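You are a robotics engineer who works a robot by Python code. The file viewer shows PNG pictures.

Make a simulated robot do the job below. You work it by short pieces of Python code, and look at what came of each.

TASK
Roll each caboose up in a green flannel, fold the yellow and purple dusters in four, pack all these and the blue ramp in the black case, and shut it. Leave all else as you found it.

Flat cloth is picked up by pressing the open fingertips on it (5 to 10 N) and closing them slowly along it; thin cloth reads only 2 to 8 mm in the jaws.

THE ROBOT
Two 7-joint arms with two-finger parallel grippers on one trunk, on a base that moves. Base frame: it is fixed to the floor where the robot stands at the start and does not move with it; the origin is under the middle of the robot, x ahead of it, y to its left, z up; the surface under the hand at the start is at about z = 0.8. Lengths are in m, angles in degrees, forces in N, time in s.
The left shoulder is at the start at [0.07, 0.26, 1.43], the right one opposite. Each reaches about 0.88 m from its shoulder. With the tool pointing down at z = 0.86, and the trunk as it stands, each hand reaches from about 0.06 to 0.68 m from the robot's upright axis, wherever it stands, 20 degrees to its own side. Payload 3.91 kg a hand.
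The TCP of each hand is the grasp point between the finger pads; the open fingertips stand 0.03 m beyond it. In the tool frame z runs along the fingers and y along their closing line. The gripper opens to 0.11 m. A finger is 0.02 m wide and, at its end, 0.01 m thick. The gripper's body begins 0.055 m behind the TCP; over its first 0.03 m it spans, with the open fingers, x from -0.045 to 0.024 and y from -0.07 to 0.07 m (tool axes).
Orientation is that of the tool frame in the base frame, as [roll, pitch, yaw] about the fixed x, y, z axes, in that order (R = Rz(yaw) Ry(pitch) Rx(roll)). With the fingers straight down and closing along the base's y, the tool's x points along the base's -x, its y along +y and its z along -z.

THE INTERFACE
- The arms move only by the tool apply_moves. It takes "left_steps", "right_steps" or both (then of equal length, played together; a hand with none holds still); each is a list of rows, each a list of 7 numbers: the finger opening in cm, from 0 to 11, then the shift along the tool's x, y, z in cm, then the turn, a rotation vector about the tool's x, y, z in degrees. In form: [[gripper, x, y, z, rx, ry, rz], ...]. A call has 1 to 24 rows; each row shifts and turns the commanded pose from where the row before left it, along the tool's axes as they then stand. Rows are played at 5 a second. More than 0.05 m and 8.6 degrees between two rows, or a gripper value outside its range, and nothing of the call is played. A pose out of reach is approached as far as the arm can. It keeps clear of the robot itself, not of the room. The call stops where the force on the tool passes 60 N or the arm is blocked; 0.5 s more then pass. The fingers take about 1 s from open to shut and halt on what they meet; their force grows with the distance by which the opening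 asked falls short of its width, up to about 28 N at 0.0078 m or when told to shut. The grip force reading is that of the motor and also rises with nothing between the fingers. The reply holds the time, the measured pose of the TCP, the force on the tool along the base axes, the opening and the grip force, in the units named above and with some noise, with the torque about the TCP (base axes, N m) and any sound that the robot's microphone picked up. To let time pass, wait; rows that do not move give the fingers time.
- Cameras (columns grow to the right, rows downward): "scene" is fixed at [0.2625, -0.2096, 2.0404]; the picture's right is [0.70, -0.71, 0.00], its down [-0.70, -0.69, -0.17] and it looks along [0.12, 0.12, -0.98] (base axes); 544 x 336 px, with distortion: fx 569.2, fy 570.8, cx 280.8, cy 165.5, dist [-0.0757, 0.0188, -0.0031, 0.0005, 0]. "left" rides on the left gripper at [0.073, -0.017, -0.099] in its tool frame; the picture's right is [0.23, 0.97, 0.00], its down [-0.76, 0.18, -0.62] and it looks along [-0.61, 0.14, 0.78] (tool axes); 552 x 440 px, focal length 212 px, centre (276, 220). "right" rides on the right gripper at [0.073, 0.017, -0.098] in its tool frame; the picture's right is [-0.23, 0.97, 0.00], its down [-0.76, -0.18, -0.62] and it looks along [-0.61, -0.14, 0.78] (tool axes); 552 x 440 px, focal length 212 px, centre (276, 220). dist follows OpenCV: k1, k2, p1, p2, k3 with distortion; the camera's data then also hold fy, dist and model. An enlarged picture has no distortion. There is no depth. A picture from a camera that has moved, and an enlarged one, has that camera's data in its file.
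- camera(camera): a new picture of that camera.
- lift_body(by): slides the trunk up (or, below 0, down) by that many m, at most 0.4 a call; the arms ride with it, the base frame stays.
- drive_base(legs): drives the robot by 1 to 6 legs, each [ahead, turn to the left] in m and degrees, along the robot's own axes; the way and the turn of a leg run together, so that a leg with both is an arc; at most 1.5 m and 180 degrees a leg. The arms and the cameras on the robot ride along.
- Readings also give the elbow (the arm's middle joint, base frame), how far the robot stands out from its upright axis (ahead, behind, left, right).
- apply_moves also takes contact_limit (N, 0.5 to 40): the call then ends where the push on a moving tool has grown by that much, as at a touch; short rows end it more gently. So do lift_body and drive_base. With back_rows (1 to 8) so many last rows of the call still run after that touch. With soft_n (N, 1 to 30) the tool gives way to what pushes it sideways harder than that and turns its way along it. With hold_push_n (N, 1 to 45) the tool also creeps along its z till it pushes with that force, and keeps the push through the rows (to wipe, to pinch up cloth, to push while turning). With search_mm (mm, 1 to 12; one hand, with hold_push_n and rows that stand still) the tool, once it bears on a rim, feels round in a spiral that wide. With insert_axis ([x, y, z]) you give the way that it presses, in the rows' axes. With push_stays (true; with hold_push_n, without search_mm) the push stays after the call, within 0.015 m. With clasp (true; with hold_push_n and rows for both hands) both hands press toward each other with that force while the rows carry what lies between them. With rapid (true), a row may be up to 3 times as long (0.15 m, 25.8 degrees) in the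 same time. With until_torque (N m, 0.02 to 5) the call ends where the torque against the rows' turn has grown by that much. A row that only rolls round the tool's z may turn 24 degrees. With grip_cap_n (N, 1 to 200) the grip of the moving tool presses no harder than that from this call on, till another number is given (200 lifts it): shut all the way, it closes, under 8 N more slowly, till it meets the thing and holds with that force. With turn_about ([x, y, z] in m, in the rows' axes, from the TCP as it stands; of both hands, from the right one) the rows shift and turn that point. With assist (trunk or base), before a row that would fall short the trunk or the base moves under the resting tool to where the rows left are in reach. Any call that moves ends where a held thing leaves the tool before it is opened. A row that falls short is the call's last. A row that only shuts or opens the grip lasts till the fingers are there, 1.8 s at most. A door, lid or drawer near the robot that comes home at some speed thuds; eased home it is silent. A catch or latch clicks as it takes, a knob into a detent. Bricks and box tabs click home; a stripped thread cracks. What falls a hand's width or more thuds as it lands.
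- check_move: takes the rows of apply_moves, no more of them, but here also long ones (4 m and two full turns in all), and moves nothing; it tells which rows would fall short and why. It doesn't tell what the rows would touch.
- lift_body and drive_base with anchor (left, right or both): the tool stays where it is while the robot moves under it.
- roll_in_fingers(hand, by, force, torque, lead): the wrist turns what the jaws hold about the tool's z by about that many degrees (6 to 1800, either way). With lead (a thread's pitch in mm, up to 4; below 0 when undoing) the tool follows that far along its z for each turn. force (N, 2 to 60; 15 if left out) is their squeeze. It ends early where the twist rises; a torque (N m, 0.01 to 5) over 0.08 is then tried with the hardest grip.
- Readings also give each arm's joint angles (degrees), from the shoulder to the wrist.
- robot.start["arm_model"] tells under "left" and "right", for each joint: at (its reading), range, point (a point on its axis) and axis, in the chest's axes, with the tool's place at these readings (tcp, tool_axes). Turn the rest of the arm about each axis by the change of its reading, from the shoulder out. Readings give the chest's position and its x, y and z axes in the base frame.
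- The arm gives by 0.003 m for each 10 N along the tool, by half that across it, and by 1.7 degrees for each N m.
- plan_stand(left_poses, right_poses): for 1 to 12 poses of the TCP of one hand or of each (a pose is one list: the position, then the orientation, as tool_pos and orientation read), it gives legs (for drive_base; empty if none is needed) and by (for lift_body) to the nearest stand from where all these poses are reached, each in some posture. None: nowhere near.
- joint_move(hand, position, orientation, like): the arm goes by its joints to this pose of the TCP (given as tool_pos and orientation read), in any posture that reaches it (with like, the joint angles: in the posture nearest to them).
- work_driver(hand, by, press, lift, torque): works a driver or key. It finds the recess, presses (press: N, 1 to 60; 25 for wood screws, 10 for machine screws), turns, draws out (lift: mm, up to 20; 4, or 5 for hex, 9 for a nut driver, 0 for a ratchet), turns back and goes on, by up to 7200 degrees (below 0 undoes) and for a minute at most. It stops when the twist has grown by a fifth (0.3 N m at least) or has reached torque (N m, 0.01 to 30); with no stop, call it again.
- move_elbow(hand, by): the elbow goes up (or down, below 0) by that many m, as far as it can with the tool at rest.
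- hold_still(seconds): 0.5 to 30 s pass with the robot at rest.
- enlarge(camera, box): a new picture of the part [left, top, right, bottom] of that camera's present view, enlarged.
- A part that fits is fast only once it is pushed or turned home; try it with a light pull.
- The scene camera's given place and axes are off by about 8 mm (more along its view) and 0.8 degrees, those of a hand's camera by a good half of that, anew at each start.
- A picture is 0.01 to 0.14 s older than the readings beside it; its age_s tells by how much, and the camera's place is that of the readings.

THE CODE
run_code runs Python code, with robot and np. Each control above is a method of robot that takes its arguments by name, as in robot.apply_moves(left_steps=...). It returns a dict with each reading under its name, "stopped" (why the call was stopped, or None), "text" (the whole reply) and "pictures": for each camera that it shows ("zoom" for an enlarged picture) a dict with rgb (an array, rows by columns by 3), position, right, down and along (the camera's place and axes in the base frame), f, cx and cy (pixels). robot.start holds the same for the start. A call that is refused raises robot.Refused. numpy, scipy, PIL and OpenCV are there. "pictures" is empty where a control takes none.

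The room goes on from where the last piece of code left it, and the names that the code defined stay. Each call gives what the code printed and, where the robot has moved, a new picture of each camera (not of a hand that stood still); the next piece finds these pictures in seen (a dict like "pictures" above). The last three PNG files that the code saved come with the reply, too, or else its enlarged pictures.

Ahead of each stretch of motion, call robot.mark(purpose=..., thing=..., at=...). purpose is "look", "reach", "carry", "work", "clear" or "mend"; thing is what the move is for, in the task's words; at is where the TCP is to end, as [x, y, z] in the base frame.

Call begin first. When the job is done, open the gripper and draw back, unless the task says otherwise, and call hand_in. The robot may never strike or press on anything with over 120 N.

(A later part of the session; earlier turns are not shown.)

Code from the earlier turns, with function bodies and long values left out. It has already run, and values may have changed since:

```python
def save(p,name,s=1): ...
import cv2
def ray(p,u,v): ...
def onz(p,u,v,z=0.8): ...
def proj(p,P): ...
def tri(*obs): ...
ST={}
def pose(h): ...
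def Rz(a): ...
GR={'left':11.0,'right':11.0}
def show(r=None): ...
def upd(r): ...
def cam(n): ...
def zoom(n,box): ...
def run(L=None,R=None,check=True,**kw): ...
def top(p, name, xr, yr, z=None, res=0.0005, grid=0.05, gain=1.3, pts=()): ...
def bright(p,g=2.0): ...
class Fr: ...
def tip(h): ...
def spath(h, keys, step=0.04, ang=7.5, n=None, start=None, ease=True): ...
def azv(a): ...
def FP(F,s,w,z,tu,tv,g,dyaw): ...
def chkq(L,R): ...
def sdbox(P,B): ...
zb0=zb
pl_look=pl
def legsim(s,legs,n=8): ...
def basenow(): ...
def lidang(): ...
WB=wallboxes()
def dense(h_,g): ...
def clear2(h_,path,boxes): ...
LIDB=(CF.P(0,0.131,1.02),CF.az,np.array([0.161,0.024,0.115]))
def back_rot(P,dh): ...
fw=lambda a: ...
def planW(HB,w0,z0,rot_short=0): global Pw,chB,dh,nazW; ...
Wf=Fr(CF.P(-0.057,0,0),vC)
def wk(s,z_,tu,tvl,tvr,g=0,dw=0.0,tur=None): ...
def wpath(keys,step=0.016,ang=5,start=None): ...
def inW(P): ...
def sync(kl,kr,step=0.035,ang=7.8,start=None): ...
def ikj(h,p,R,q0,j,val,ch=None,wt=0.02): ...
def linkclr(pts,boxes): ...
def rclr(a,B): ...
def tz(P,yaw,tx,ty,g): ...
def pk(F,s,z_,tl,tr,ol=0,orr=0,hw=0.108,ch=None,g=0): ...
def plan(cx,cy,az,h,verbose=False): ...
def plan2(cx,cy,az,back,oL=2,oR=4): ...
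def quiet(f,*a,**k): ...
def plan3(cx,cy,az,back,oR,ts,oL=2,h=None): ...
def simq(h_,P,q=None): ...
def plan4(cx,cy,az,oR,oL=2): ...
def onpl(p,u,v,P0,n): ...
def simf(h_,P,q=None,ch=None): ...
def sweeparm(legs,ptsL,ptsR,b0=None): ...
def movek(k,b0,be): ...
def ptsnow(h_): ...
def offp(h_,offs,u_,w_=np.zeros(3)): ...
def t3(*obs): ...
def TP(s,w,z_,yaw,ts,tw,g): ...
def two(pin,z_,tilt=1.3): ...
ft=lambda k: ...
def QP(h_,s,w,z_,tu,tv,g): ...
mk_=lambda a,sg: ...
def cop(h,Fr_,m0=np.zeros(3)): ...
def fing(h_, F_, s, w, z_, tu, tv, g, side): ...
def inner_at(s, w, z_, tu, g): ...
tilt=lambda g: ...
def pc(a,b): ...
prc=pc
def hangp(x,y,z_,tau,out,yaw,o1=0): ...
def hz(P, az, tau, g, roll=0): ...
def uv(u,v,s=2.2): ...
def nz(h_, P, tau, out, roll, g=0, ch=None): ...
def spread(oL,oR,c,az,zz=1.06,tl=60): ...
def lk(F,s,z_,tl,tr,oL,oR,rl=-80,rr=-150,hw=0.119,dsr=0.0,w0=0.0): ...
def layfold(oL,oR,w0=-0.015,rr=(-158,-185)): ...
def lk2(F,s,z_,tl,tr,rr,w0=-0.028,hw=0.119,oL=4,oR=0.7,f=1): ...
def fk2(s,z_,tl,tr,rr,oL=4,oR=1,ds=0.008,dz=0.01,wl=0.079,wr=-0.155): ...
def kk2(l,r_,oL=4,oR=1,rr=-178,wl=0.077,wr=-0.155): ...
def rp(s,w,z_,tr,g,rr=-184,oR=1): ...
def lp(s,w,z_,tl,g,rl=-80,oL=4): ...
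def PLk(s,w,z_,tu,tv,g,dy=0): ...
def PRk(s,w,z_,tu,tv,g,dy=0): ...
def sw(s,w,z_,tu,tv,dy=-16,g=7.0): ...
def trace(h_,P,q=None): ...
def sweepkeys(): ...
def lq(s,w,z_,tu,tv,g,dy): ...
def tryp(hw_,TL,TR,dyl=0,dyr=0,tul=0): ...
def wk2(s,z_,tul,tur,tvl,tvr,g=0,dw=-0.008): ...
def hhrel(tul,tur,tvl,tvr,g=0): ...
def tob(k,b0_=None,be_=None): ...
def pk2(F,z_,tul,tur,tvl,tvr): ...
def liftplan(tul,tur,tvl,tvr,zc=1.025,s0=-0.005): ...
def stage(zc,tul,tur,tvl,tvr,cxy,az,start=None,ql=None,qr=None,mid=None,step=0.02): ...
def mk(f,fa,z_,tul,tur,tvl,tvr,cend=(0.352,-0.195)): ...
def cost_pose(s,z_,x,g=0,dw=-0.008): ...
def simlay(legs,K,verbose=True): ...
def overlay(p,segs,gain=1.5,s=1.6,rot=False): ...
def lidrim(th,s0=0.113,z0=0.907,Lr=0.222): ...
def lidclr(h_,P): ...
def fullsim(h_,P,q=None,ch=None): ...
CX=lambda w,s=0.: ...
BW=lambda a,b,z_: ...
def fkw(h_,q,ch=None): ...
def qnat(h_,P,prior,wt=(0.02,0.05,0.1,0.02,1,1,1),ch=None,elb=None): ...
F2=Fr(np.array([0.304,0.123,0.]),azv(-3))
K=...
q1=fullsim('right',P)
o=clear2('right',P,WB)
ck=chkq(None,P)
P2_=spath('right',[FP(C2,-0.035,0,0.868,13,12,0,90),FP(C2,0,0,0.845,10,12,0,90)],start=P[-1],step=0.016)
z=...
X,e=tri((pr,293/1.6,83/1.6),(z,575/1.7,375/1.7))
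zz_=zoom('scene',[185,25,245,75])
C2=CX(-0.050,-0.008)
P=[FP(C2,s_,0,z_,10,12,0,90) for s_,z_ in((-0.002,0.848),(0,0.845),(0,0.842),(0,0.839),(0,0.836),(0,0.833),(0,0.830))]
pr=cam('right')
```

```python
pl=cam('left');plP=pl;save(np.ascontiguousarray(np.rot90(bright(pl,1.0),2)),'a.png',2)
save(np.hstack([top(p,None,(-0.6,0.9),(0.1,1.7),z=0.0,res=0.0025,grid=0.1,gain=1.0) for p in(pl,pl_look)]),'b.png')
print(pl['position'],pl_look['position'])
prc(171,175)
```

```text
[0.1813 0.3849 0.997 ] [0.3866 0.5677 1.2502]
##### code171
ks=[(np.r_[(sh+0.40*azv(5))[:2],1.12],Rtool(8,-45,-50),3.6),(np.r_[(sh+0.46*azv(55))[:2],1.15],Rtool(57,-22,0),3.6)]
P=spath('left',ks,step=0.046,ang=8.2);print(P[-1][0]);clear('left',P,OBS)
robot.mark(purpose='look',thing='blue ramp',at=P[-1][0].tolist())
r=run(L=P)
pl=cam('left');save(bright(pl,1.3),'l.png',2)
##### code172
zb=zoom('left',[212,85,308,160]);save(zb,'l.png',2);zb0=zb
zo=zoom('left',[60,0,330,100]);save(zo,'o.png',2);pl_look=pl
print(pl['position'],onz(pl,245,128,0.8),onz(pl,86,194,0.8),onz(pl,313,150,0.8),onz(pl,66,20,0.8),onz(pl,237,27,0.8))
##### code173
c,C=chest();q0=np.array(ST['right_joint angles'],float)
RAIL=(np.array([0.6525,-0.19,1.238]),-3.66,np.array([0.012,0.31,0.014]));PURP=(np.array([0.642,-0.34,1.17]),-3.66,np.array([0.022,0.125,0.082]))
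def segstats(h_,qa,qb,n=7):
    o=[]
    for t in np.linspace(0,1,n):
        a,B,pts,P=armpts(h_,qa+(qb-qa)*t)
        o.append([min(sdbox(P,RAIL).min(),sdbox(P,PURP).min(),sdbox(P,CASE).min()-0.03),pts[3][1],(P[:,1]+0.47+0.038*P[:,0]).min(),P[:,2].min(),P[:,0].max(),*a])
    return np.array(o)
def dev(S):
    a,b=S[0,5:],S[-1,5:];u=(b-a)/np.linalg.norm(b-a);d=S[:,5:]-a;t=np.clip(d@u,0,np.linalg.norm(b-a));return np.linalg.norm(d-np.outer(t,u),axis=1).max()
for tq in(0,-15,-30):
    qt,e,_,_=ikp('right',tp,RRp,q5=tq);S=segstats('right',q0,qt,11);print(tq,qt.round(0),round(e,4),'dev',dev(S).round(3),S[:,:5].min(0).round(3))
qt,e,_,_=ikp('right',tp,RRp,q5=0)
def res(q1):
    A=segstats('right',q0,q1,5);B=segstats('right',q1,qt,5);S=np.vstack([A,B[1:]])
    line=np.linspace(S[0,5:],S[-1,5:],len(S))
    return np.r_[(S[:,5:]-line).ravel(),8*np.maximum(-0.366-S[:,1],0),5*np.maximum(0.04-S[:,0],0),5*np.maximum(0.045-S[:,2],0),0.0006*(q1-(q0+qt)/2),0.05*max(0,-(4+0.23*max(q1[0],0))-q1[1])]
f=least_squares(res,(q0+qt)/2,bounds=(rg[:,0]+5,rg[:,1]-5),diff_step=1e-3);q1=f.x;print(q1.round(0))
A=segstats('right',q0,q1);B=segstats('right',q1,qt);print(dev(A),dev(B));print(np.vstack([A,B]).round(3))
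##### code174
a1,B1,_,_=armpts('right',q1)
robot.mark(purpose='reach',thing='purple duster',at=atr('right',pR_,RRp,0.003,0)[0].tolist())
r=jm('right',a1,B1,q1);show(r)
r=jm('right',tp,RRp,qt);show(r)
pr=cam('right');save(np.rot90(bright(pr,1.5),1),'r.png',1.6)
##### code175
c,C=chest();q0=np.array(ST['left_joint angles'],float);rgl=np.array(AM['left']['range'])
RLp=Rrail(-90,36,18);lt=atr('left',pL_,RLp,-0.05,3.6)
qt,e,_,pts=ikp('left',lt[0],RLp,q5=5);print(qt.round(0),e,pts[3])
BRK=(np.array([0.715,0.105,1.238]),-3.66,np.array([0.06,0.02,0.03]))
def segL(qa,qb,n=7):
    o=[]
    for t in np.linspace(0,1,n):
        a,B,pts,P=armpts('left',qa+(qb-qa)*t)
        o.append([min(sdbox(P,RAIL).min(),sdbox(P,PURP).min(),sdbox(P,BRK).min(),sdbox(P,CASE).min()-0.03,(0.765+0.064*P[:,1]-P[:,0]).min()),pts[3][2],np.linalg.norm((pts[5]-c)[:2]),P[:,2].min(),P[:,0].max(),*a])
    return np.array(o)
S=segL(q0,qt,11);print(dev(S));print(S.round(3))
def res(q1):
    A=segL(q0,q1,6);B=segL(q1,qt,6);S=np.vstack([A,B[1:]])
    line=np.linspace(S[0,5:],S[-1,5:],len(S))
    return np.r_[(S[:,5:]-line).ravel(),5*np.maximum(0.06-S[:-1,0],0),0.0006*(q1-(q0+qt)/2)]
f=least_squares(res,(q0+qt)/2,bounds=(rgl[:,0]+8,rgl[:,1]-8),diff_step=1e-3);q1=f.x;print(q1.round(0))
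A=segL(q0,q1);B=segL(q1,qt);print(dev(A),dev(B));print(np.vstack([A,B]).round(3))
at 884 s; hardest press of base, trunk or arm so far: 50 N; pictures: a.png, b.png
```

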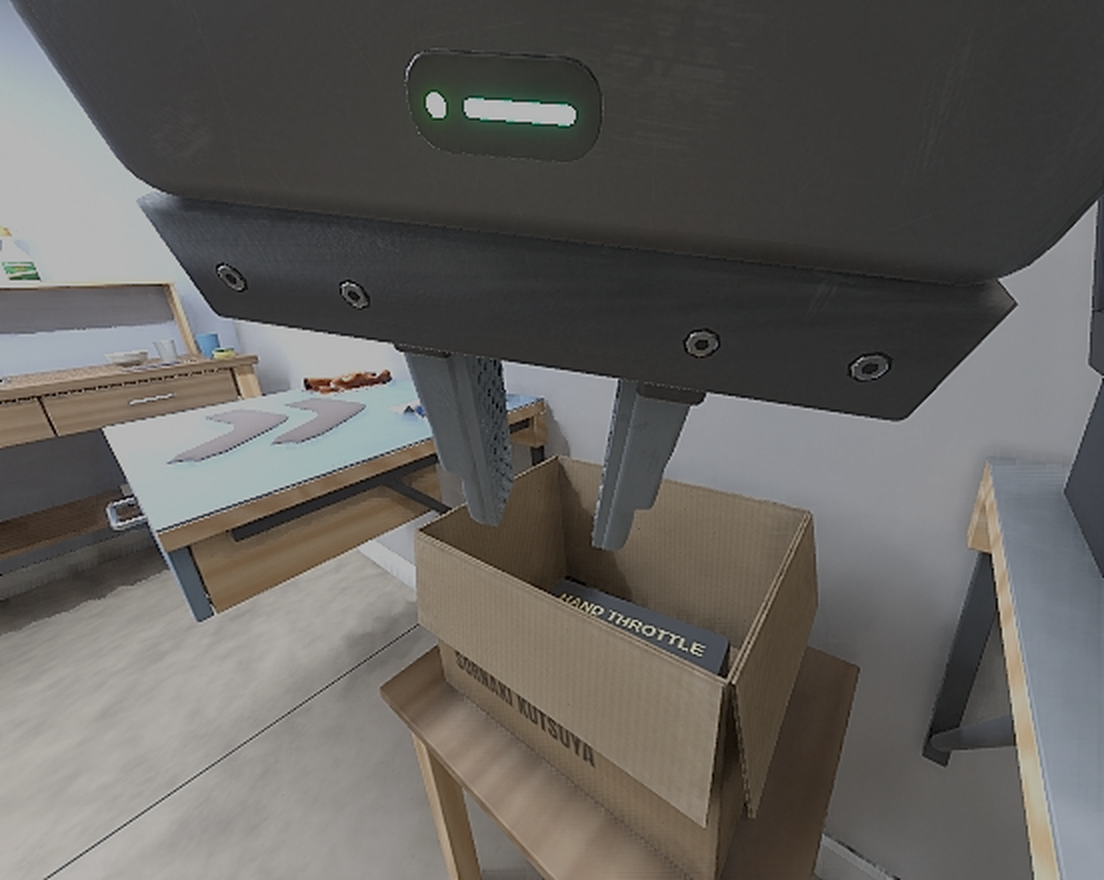

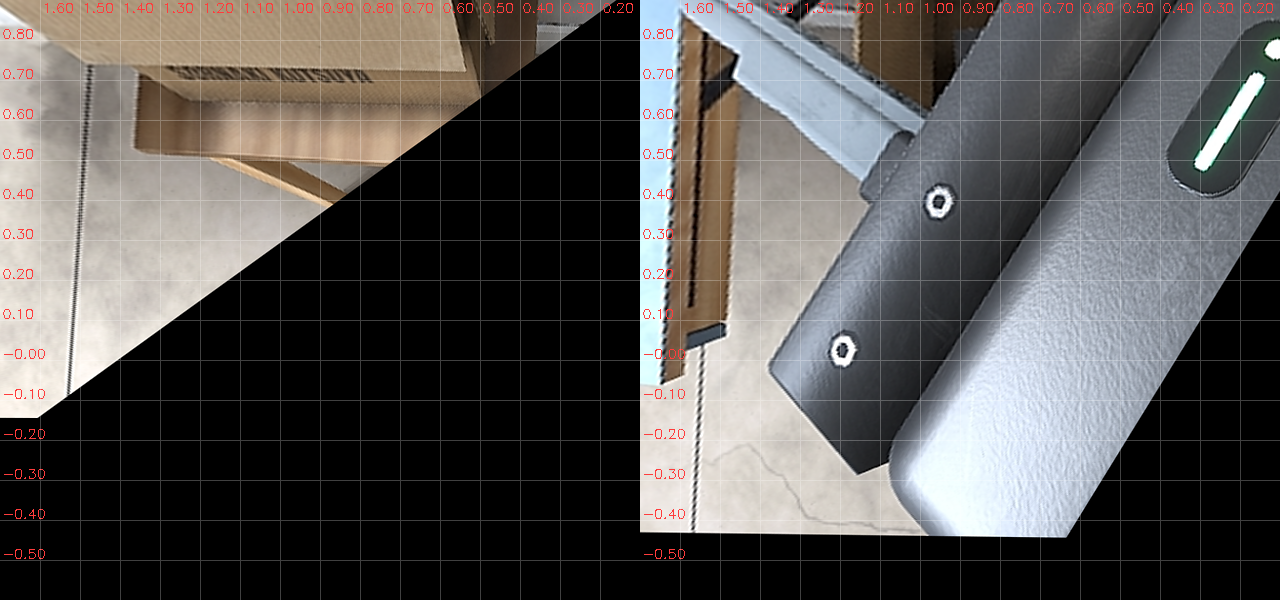

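```python
H,W=pl['rgb'].shape[:2];un=lambda u,v:(W-u/2,H-v/2)
print('box far-left top',tri((pl,*un(558,455)),(pl_look,475/1.6,325/1.6)))
print('table2 corner',tri((pl,*un(156,532)),(pl_look,136/1.6,310/1.6)),'back',tri((pl,*un(543,398)),(pl_look,501/1.6,241/1.6)))
print('drawer bottom',tri((pl,*un(197,622)),(pl_look,185/1.6,335/1.6)))
p,R_=pose('right');q0=np.array(ST['right_joint angles'])
qT=qnat('right',BW(0.42,-0.18,0.95),[5,5,-10,108,0,-80,-25],wt=(0.02,0.05,0.1,0.02,1,1,1));pT,RT,_=fkw('right',qT);print(qT.round(),pT.round(3),RT[:,2].round(2),RT[:,0].round(2))
for j7 in(-25,-60,-75):
    q_=qT.copy();q_[6]=j7;print(j7,np.degrees(np.arctan2(*fkw('right',q_)[1][1::-1,0])).round())
```

```text
box far-left top (array([0.7046, 0.8029, 0.7337]), [0.0043, 0.0043])
table2 corner (array([0.2219, 0.9654, 0.7916]), [0.0019, 0.0019]) back (array([0.827 , 0.9315, 0.7913]), [0.002, 0.002])
drawer bottom (array([0.2286, 1.0161, 0.6427]), [0.0053, 0.0053])
[-13.   3. -13. 124.  -0. -80. -25.] [0.488 0.016 0.976] [ 0.37  0.37 -0.86] [-0.25 -0.85 -0.47]
-25 -106.0
-60 -71.0
-75 -58.0
at 884 s; hardest press of base, trunk or arm so far: 50 N; pictures: none, as the robot has not moved
```

```python
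qT=qnat('right',BW(0.43,-0.15,0.95),[0,5,-15,115,0,-78,25]);pT,RT,_=fkw('right',qT);print(qT.round(),pT.round(3),RT[:,2].round(2))
p,R_=pose('right')
P0=[(p,R_,5.2),(p+[0,0,0.001],R_,5.8),(p+[0,0,0.004],R_,6.2)]
P=spath('right',[(p+[-0.002,0,0.055],R_,6.2),FP(C2,-0.012,-0.02,0.94,19,18,6.5,80),(pT,RT,7)],start=P0[-1],step=0.03);fullsim('right',P0+P);o=clear2('right',P0+P,WB);ck=chkq(None,P0+P);print(ck)
if ck.startswith('every') and min(o[k][0] for k in WB)>0.01:
    robot.mark(purpose='clear',thing='yellow caboose in its flannel',at=pT.tolist())
    r=run(R=P0+P,grip_cap_n=200)
    pr=cam('right');save(bright(pr,1.8),'r.png',1.6);z=zoom('scene',[165,0,345,150]);save(bright(z,1.6),'s.png',1.9)
```

```text
[-11.   3. -17. 122.  -0. -78.  25.] [0.481 0.045 0.975] [ 0.35  0.41 -0.84]
right 16 err 0.0 j2 margin 9.0 near sing 9.0 j4 122.0 j5 -22.0 3.0 j6 -88.0 -76.0 wall 0.219 {'lid': 0.101, 'rail': 0.153} end [-11.   2. -17. 122.   3. -78.  22.] [ 0.21 -0.26  1.05]
[(12, -18, -75), (12, -18, -76), (12, -19, -76), (11, -20, -79), (9, -22, -85), (10, -20, -87), (14, -17, -87), (16, -14, -86), (15, -12, -85), (14, -9, -85), (14, -7, -84), (14, -4, -82), (13, -2, -81), (12, 0, -80), (11, 2, -78), (9, 2, -77)]
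right {'near': (0.062, 1), 'far': (0.106, 1), 'front': (0.014, 1), 'back': (0.089, 1), 'lid': (0.095, 1), 'minz': 0.8242}
every row is in reach
right 16 rows; err 0.0 elbow [ 0.21 -0.26  1.05] [ 0.34 -0.16  1.07] j5pt y -0.08 j5 -22.0 3.0 j6 -88.0 end q [-11.   2. -17. 122.   3. -78.  22.]
check: every row is in reach
  !! hardest press of base, trunk or arm so far: 50 N
  !! stops so far: 3
left [0.2672, 0.4586, 0.9516] [166.8, 29.6, -159.7] F [-0.2, -0.2, 0.3] w 0.0302 gf 0.1 el [-0.097, 0.294, 1.066] q [-6.8, 16.8, -11.3, 114.6, 4.5, -76.0, 4.5]
right [0.4806, 0.0448, 0.976] [164.9, 29.2, -160.6] F [-0.6, 0.2, 0.4] w 0.0686 gf 0.1 el [0.224, -0.265, 1.054] q [-10.2, 4.7, -19.3, 122.2, 4.6, -78.4, 24.0]
t 892.6 base [0.0473, -0.0425, 31.9] chest [0.0474, -0.0433, 1.4312] out [0.48, 0.28, 0.43, 0.34]
at 893 s; hardest press of base, trunk or arm so far: 50 N; pictures: scene, right, r.png, s.png
```

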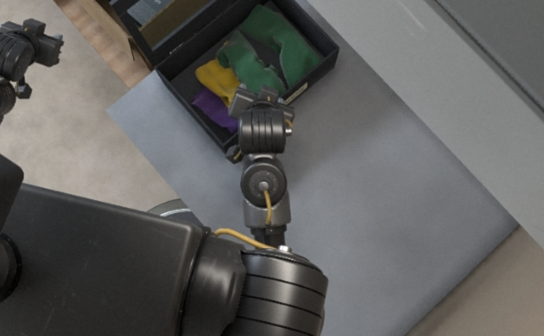

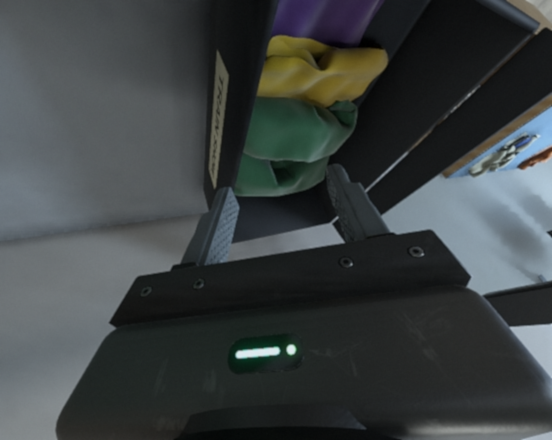

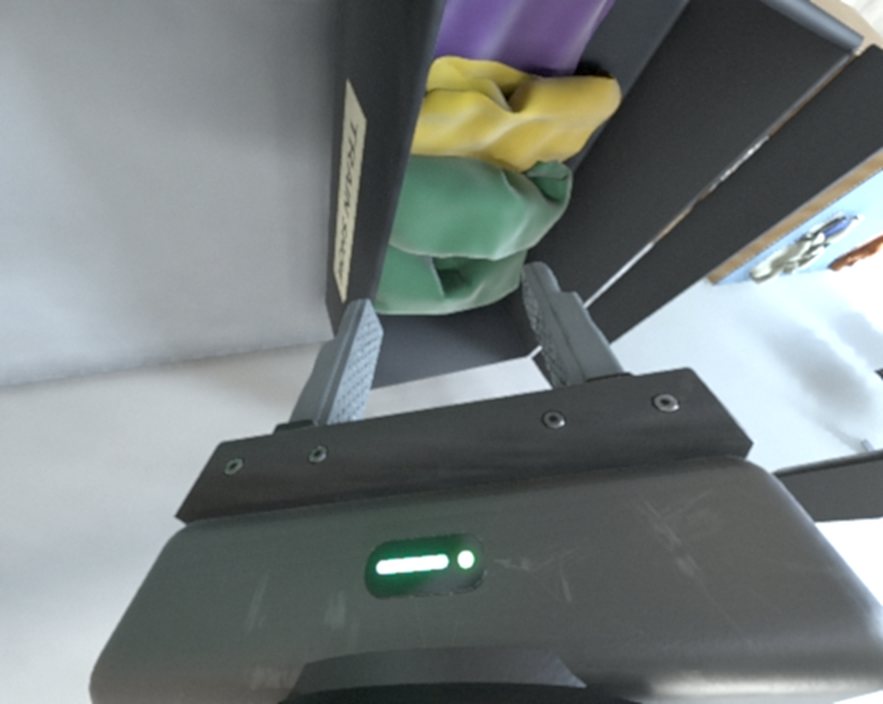

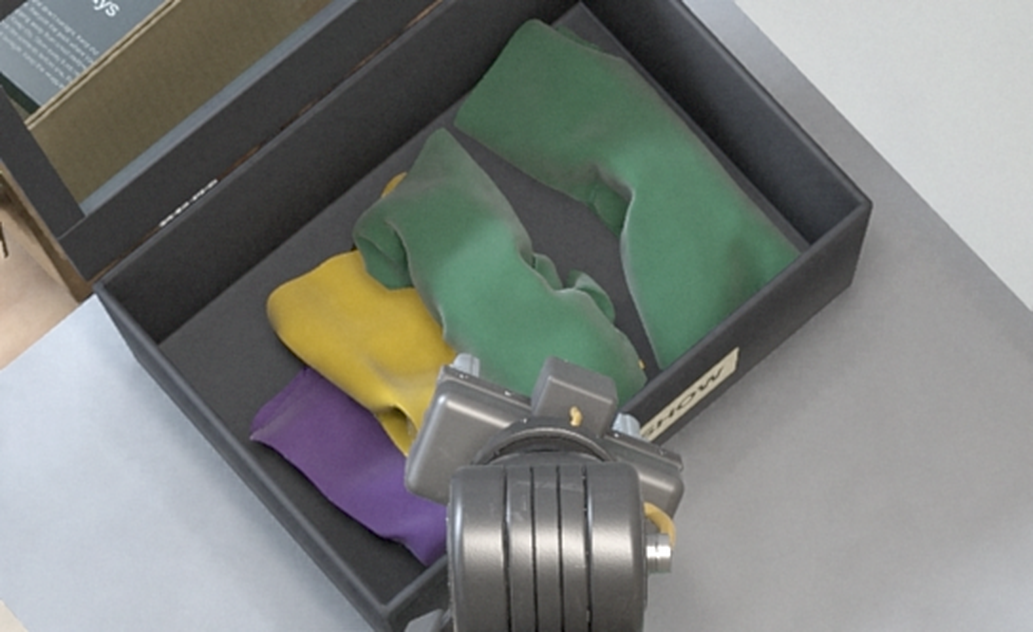

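```python
def drivechk(legs,extra=None):
    b0=basenow();S_=legsim(b0,legs);PP=[]
    for h_ in('left','right'):
        p,R_=pose(h_);pts=ptsnow(h_);arm=np.vstack([np.linspace(pts[i],pts[i+1],6) for i in range(1,6)]);hand=p+dense(h_,GR[h_])[::3]@R_.T
        if extra is not None and h_=='right':hand=np.vstack([hand,extra])
        PP.append((h_,arm,hand))
    T=lambda P,b:(Rz(b[2]-b0[2])@(P-[b0[0],b0[1],0]).T).T+[b[0],b[1],0]
    for h_,arm,hand in PP:
        d=[min(sdbox(T(arm,b),LIDB).min()-0.055,sdbox(T(hand,b),LIDB).min()) for b in S_];wl=min((T(arm,b)[:,1]+0.47+0.038*T(arm,b)[:,0]).min() for b in S_)
        print(h_,'lid',round(min(d),3),'at',np.round(S_[int(np.argmin(d))],2),'rightwall',round(wl,3),'xmax',round(max(T(hand,b)[:,0].max() for b in S_),3),'zmin',hand[:,2].min().round(3),'end tcp',T(pose(h_)[0][None],S_[-1]).round(3))
    B=np.array(S_);print('base: legs',[round(float(np.linalg.norm(B[:,:2]-l,axis=1).min()),3) for l in((0.366,0.404),(0.39,0.84))],'wall',round(float((B[:,1]+0.47).min()),3),'xmax',B[:,0].max().round(3),'end',B[-1].round(3))
for legs in([[-0.11,14],[0,46],[0.99,-2],[0.20,-85]],[[-0.12,20],[0.0,40],[1.0,-2],[0.19,-85]]):drivechk(legs)
```

```text
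left lid 0.125 at [ 0.04 -0.05 33.65] rightwall 0.387 xmax 0.517 zmin 0.916 end tcp [[0.493 1.359 0.952]]
right lid 0.085 at [-0.04 -0.11 68.9 ] rightwall 0.193 xmax 0.52 zmin 0.936 end tcp [[0.496 0.894 0.976]]
base: legs [0.417, 0.364] wall 0.359 xmax 0.07 end [0.07  1.013 4.9  ]
left lid 0.132 at [ 0.03 -0.05 34.4 ] rightwall 0.376 xmax 0.508 zmin 0.916 end tcp [[0.483 1.352 0.952]]
right lid 0.092 at [-0.04 -0.12 71.9 ] rightwall 0.207 xmax 0.515 zmin 0.936 end tcp [[0.486 0.886 0.976]]
base: legs [0.421, 0.369] wall 0.348 xmax 0.06 end [0.06  1.005 4.9  ]
at 893 s; hardest press of base, trunk or arm so far: 50 N; pictures: none, as the robot has not moved
```

```python
legs=[[-0.11,14],[0,46],[1.06,-1],[0.17,-86]];drivechk(legs)
robot.mark(purpose='reach',thing='blue ramp',at=[0.635,1.05,0.84])
r=upd(robot.drive_base(legs=legs));show(r)
pl=cam('left');pr=cam('right');save(np.ascontiguousarray(np.rot90(pl['rgb'],2)),'l.png',1.8);save(np.ascontiguousarray(np.rot90(bright(pr,1.2),2)),'r.png',1.8)
print(proj(pr,[0.68,1.05,0.8]),proj(pl,[0.68,1.05,0.8]))
```

```text
left lid 0.125 at [ 0.04 -0.05 33.65] rightwall 0.387 xmax 0.487 zmin 0.916 end tcp [[0.463 1.41  0.952]]
right lid 0.085 at [-0.04 -0.11 68.9 ] rightwall 0.193 xmax 0.516 zmin 0.936 end tcp [[0.465 0.944 0.976]]
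base: legs [0.42, 0.415] wall 0.359 xmax 0.04 end [0.04  1.063 4.9  ]
  !! hardest press of base, trunk or arm so far: 50 N
  !! stops so far: 3
left [0.4683, 1.3991, 0.9516] [166.7, 29.5, 172.1] F [0.6, 0.5, 0.0] w 0.0302 gf 0.0 el [0.07, 1.426, 1.066] q [-6.9, 16.7, -11.2, 114.6, 4.4, -76.1, 4.5]
right [0.4618, 0.934, 0.9754] [164.8, 29.1, 171.3] F [-0.7, 0.0, 0.0] w 0.0686 gf 0.0 el [0.089, 0.783, 1.054] q [-10.1, 4.6, -19.2, 122.0, 4.6, -78.4, 23.8]
t 904.6 base [0.0391, 1.0597, 3.9] chest [0.0382, 1.0596, 1.4312] out [0.48, 0.28, 0.43, 0.34]
[327.9138 151.1303] [  1.2265 172.3935]
at 905 s; hardest press of base, trunk or arm so far: 50 N; pictures: scene, right, left, l.png, r.png
```

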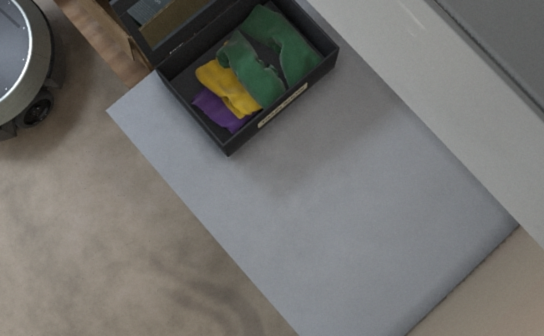

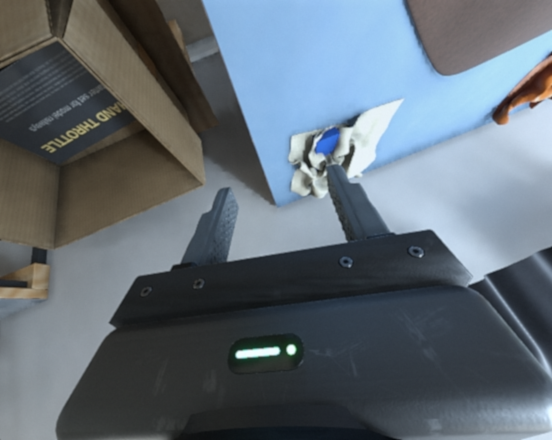

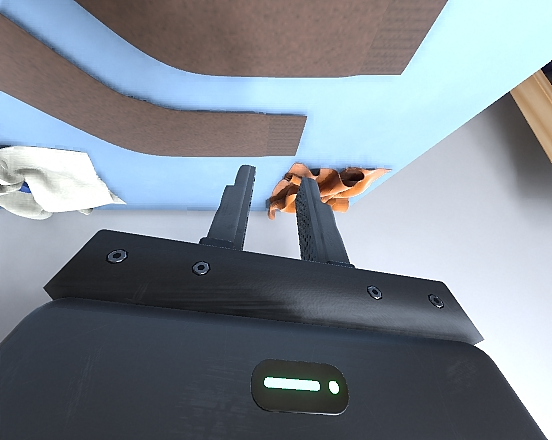

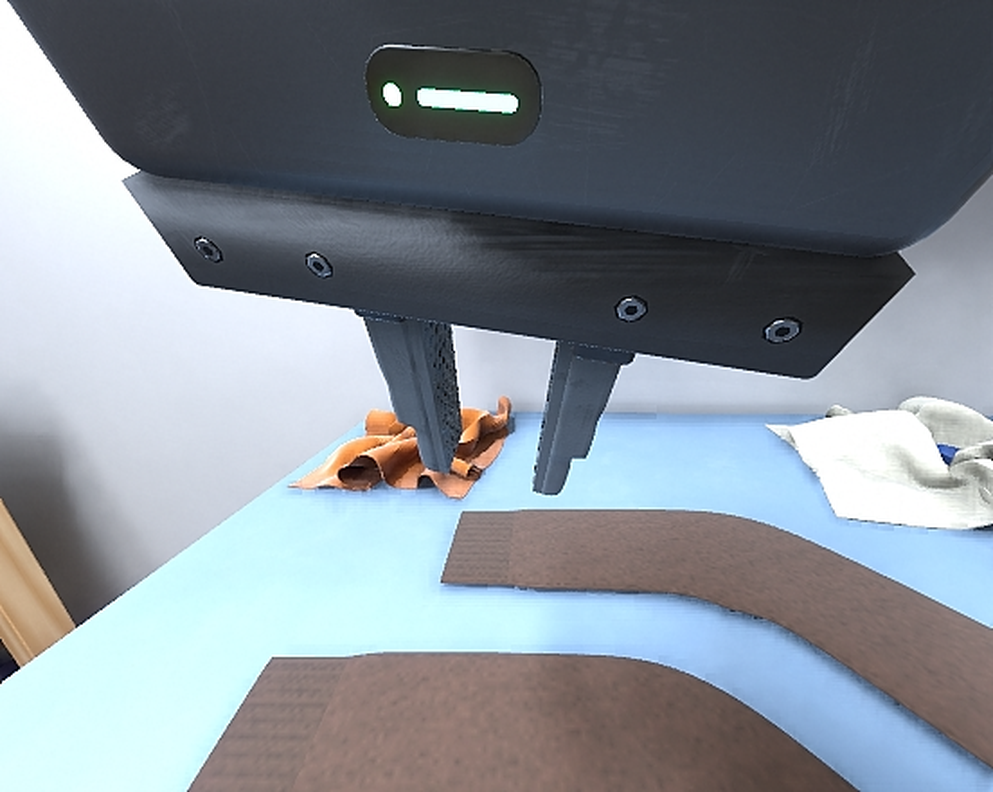

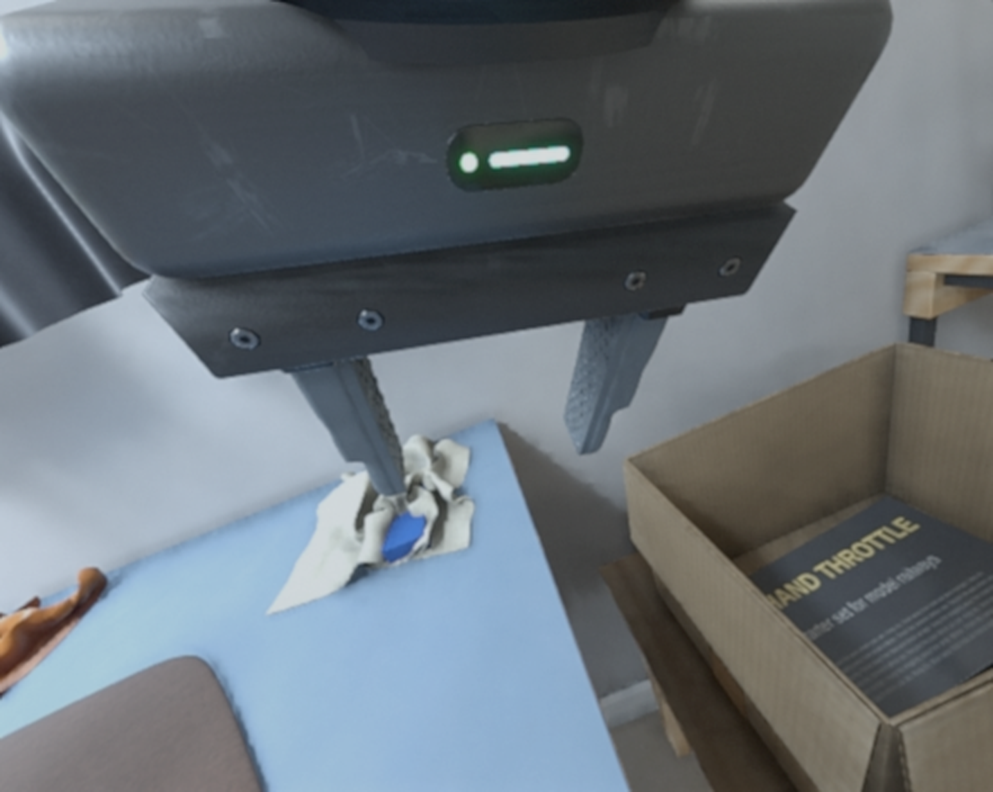

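```python
zr0=zoom('right',[280,90,410,200]);save(np.ascontiguousarray(np.rot90(bright(zr0,1.05),2)),'r.png',1.8)
zl0=zoom('left',[0,130,135,235]);save(np.ascontiguousarray(np.rot90(bright(zl0,0.95),2)),'l.png',1.8)
for a in((470,281),(550,250),(550,345),(535,335)):
    o,d=ray(pr,*a);print(a,[(o+d*(x-o[0])/d[0]).round(3) for x in(0.7,0.8)])
save(np.hstack([top(p,None,(0.55,0.85),(0.93,1.25),z=0.795,res=0.0005,gain=1.0,grid=0.02) for p in(zr0,zb0)]),'c.png')
```

```text
(470, 281) [array([0.7  , 1.134, 1.079]), array([0.8  , 1.188, 1.092])]
(550, 250) [array([0.7  , 1.246, 1.078]), array([0.8  , 1.331, 1.091])]
(550, 345) [array([0.7  , 1.167, 1.172]), array([0.8  , 1.231, 1.211])]
(535, 335) [array([0.7  , 1.16 , 1.158]), array([0.8  , 1.222, 1.193])]
at 905 s; hardest press of base, trunk or arm so far: 50 N; pictures: r.png, l.png, c.png
```

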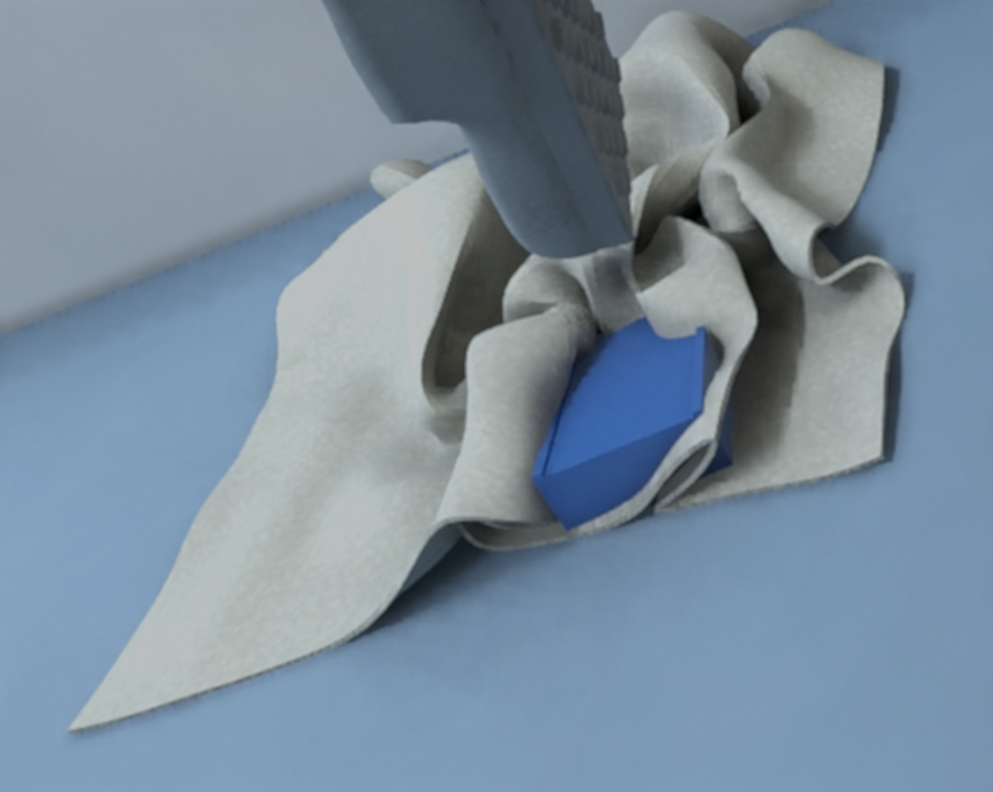

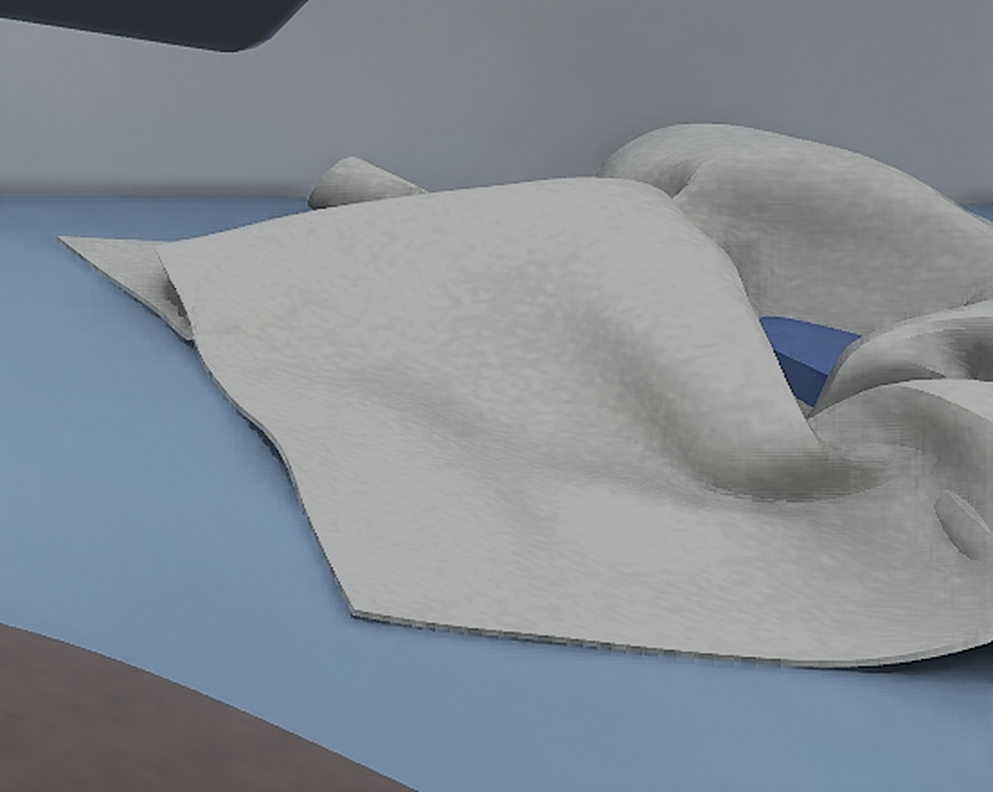

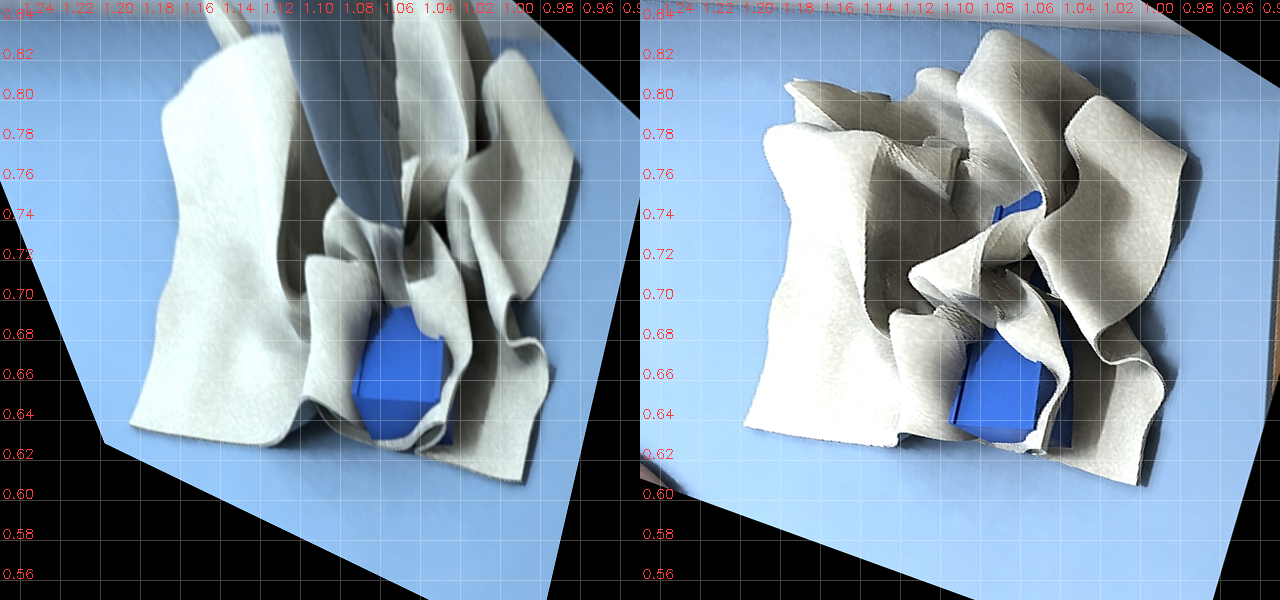

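```python
def unr(p,u,v,s):H,W=p['rgb'].shape[:2];return (p,W-u/s,H-v/s)
for nm,a,b in(('TFL',(535,477),(241,369)),('TFR',(702,413),(281,455)),('BFR',(732,463),(280,496)),('ragL',(70,731),(124,178)),('ragR',(884,460),(267,581)),('ragRB',(884,66),(741,539))):
    X,e=tri(unr(zr0,*a,1.8),(zb0,b[0]/1.6,b[1]/1.6));print(nm,X.round(4),e)
print('ragL',tri(unr(zr0,70,731,1.8),unr(zl0,353,613,1.8)))
print('far',tri(unr(zl0,765,320,1.8),(zb0,549/1.6,368/1.6)))
print('BFL',onz(*unr(zr0,568,529,1.8),0.792),'BFR',onz(*unr(zr0,732,463,1.8),0.792))
save(cv2.resize(bright(zb0,1.1)[180:330,120:400],None,fx=3.5,fy=3.5,interpolation=cv2.INTER_CUBIC),'a.png')
zr1=zoom('right',[305,118,355,165]);save(np.ascontiguousarray(np.rot90(bright(zr1,1.2),2)),'r.png',1.6)
```

```text
TFL [0.6223 1.0611 0.8211] [0.0023, 0.0023]
TFR [0.6191 1.0223 0.8209] [0.0021, 0.0021]
BFR [0.6199 1.0223 0.8046] [0.0021, 0.0021]
ragL [0.6304 1.1799 0.8041] [0.0029, 0.0029]
ragR [0.6008 0.9888 0.8048] [0.0021, 0.0021]
ragRB [0.7635 0.9646 0.8034] [0.0033, 0.0033]
ragL (array([0.6337, 1.1822, 0.7973]), [0.001, 0.001])
far (array([0.7313, 1.0512, 0.8096]), [0.0033, 0.0033])
BFL [0.6349 1.0659 0.792 ] BFR [0.6324 1.0253 0.792 ]
at 905 s; hardest press of base, trunk or arm so far: 50 N; pictures: a.png, r.png
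```

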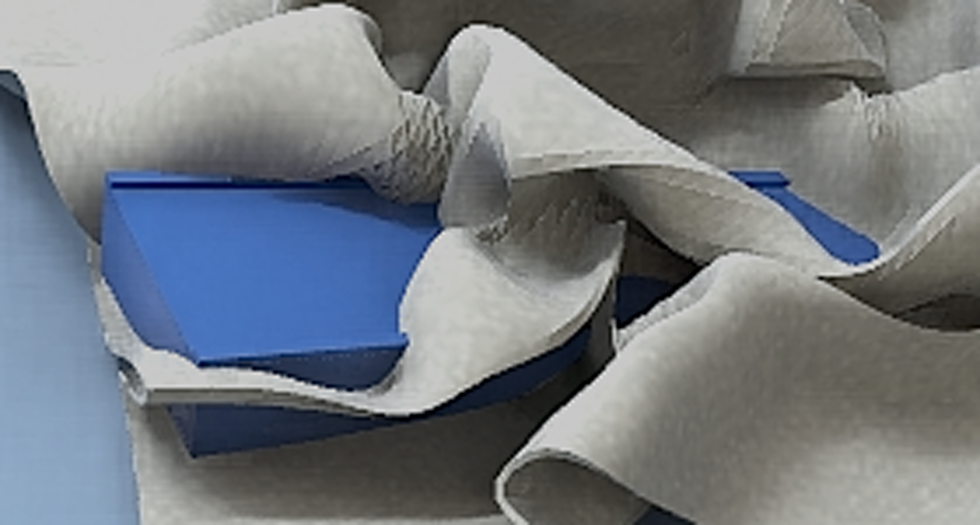

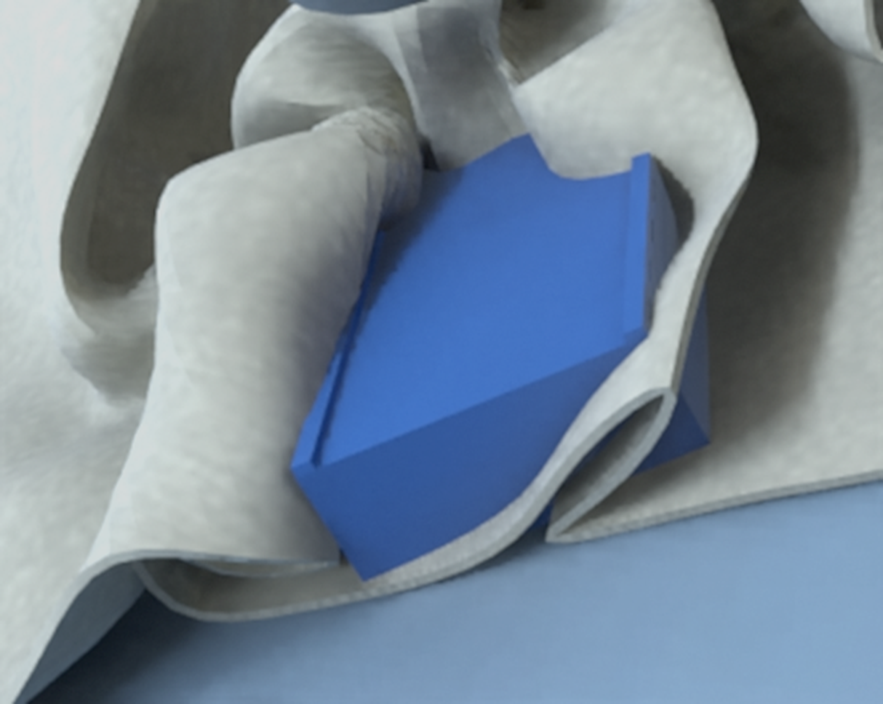

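```python
FR=Fr(np.array([0.624,1.0435,0.]),azv(-5))
kH=FP(FR,0.018,0,0.868,13,0,5.8,0);print(kH[1][:,0].round(2))
P=spath('right',[FP(FR,-0.06,-0.04,0.925,22,10,6.2,8),kH],step=0.035);q1=fullsim('right',P)
P2_=spath('right',[FP(FR,0.028,0,0.804,9,0,5.8,0)],start=P[-1],step=0.02);fullsim('right',P2_,q1);ck=chkq(None,P+P2_);print(ck)
if ck.startswith('every'):
    robot.mark(purpose='reach',thing='blue ramp',at=P2_[-1][0].tolist())
    r=run(R=P)
    pr=cam('right');zr2=zoom('right',[190,70,370,220]);save(np.ascontiguousarray(np.rot90(bright(zr2,1.15),2)),'r.png',1.7)
    save(np.hstack([top(zr2,None,(0.58,0.78),(0.96,1.13),z=zz,res=0.0003,gain=1.1,grid=0.02) for zz in(0.799,0.819)]),'c.png')
```

```text
[-0.97  0.08 -0.22]
right 8 err 0.0 j2 margin 4.9 near sing 7.7 j4 119.0 j5 3.0 7.0 j6 -84.0 -78.0 wall 1.252 {'lid': 0.462, 'rail': 0.768} end [ 29.  -9. -28.  59.   7. -78.  31.] [0.33 0.89 1.12]
[(13, 5, -80), (12, 5, -82), (10, 3, -83), (9, 2, -83), (9, 4, -84), (8, 6, -83), (6, 7, -80), (5, 7, -78)]
right 5 err 0.0 j2 margin 2.4 near sing None j4 56.0 j5 3.0 7.0 j6 -76.0 -60.0 wall 1.377 {'lid': 0.505, 'rail': 0.774} end [ 39. -14. -22.  27.   3. -60.  32.] [0.37 0.92 1.17]
[(4, 6, -76), (4, 5, -72), (3, 4, -68), (3, 3, -63), (2, 2, -60)]
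every row is in reach
right 8 rows; err 0.0 elbow [0.12 0.78 1.05] [0.33 0.89 1.12] j5pt y 0.88 j5 3.0 7.0 j6 -84.0 end q [ 29.  -9. -28.  59.   7. -78.  31.]
check: every row is in reach
  !! hardest press of base, trunk or arm so far: 50 N
  !! stops so far: 3
left [0.4678, 1.3993, 0.9518] [166.7, 29.6, 172.1] F [0.5, 0.4, 0.2] w 0.0302 gf 0.0 el [0.069, 1.425, 1.066] q [-7.0, 16.6, -11.0, 114.7, 4.3, -76.0, 4.4]
right [0.6348, 1.0427, 0.8975] [-180.0, 13.1, 175.0] F [-0.6, 0.2, 0.2] w 0.0586 gf 0.1 el [0.325, 0.892, 1.121] q [29.3, -9.0, -28.4, 58.6, 7.9, -78.0, 30.5]
t 907.3 base [0.0391, 1.0597, 3.9] chest [0.0376, 1.0598, 1.4312] out [0.63, 0.28, 0.43, 0.32]
at 907 s; hardest press of base, trunk or arm so far: 50 N; pictures: scene, right, r.png, c.png
```

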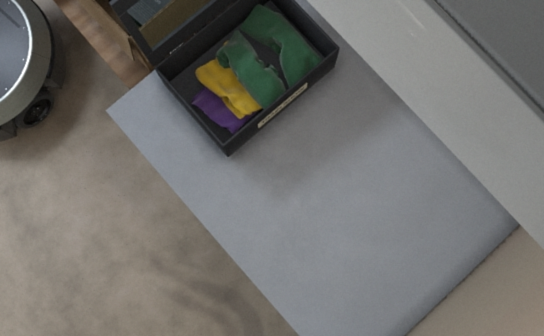

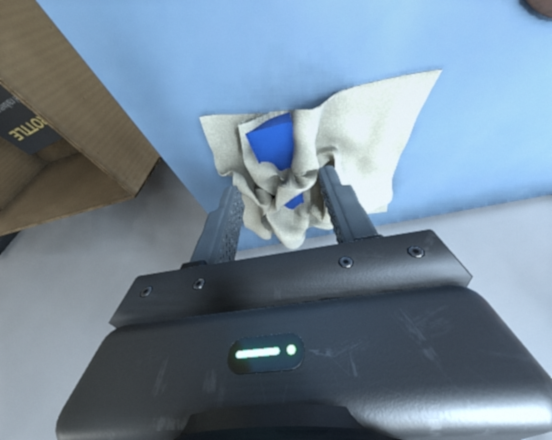

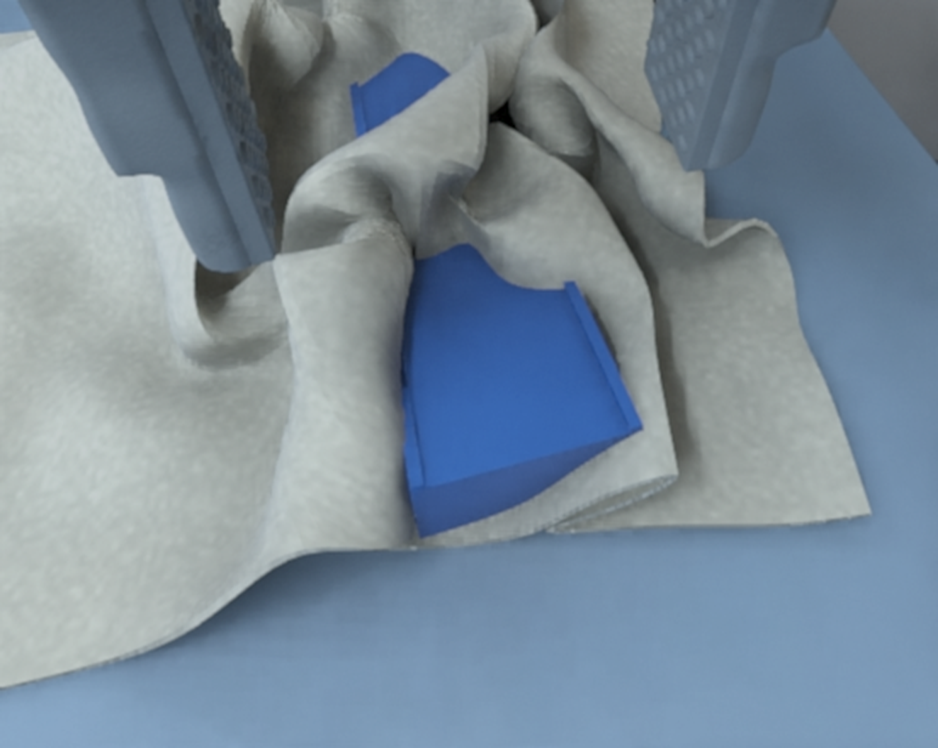

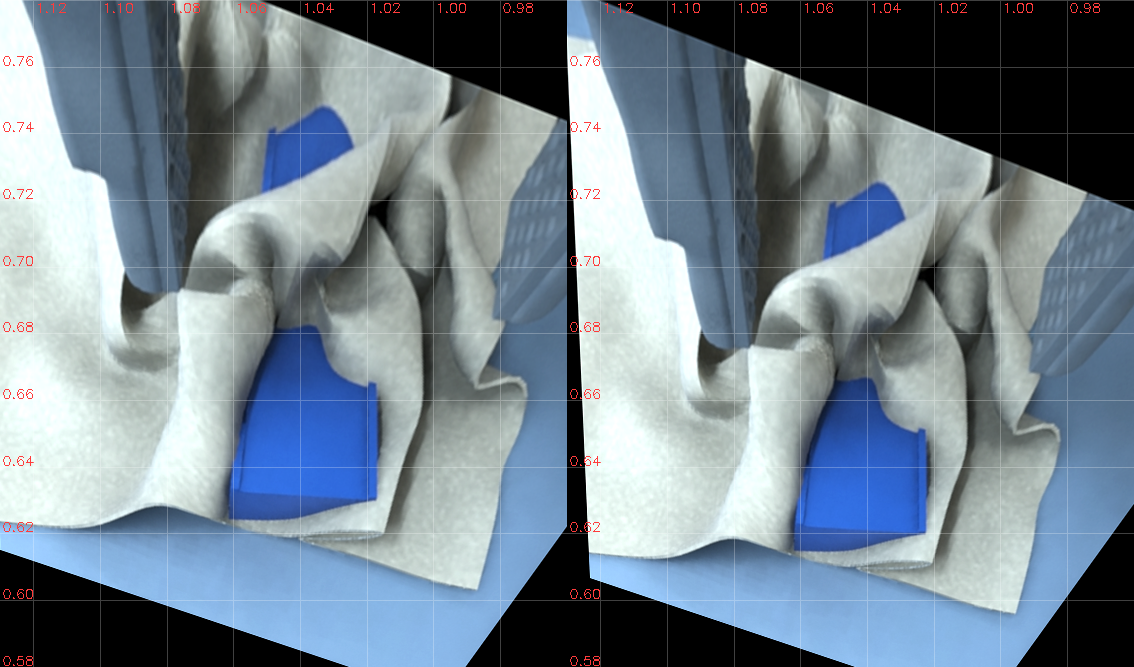

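```python
PT={}
for nm,a,b in(('TFL',(535,477),(411,491)),('TFR',(702,413),(642,428)),('railR',(703,329),(575,283)),('BFL',(568,529),(421,537)),('ragR',(884,460),(871,515))):
    X,e=tri(unr(zr0,*a,1.8),unr(zr2,*b,1.7));PT[nm]=X;print(nm,X.round(4),e)
X,e=tri(unr(zl0,765,320,1.8),unr(zr2,352,85,1.7));print('far',X.round(4),e)
X,e=tri((zb0,549/1.6,368/1.6),unr(zr2,352,85,1.7));print('far',X.round(4),e)
print('ragL',tri(unr(zr0,70,731,1.8),(pr,441,69.5)))
```

```text
TFL [0.624  1.0614 0.8172] [0.0003, 0.0003]
TFR [0.6217 1.0223 0.8166] [0.0, 0.0]
railR [0.6541 1.0217 0.8143] [0.0002, 0.0002]
BFL [0.6241 1.0614 0.8007] [0.0001, 0.0001]
ragR [0.6024 0.9883 0.801 ] [0.0001, 0.0001]
far [0.7312 1.0496 0.8071] [0.001, 0.001]
far [0.731  1.0505 0.8116] [0.0022, 0.0022]
ragL (array([0.6307, 1.179 , 0.801 ]), [0.0001, 0.0001])
at 907 s; hardest press of base, trunk or arm so far: 50 N; pictures: none, as the robot has not moved
```

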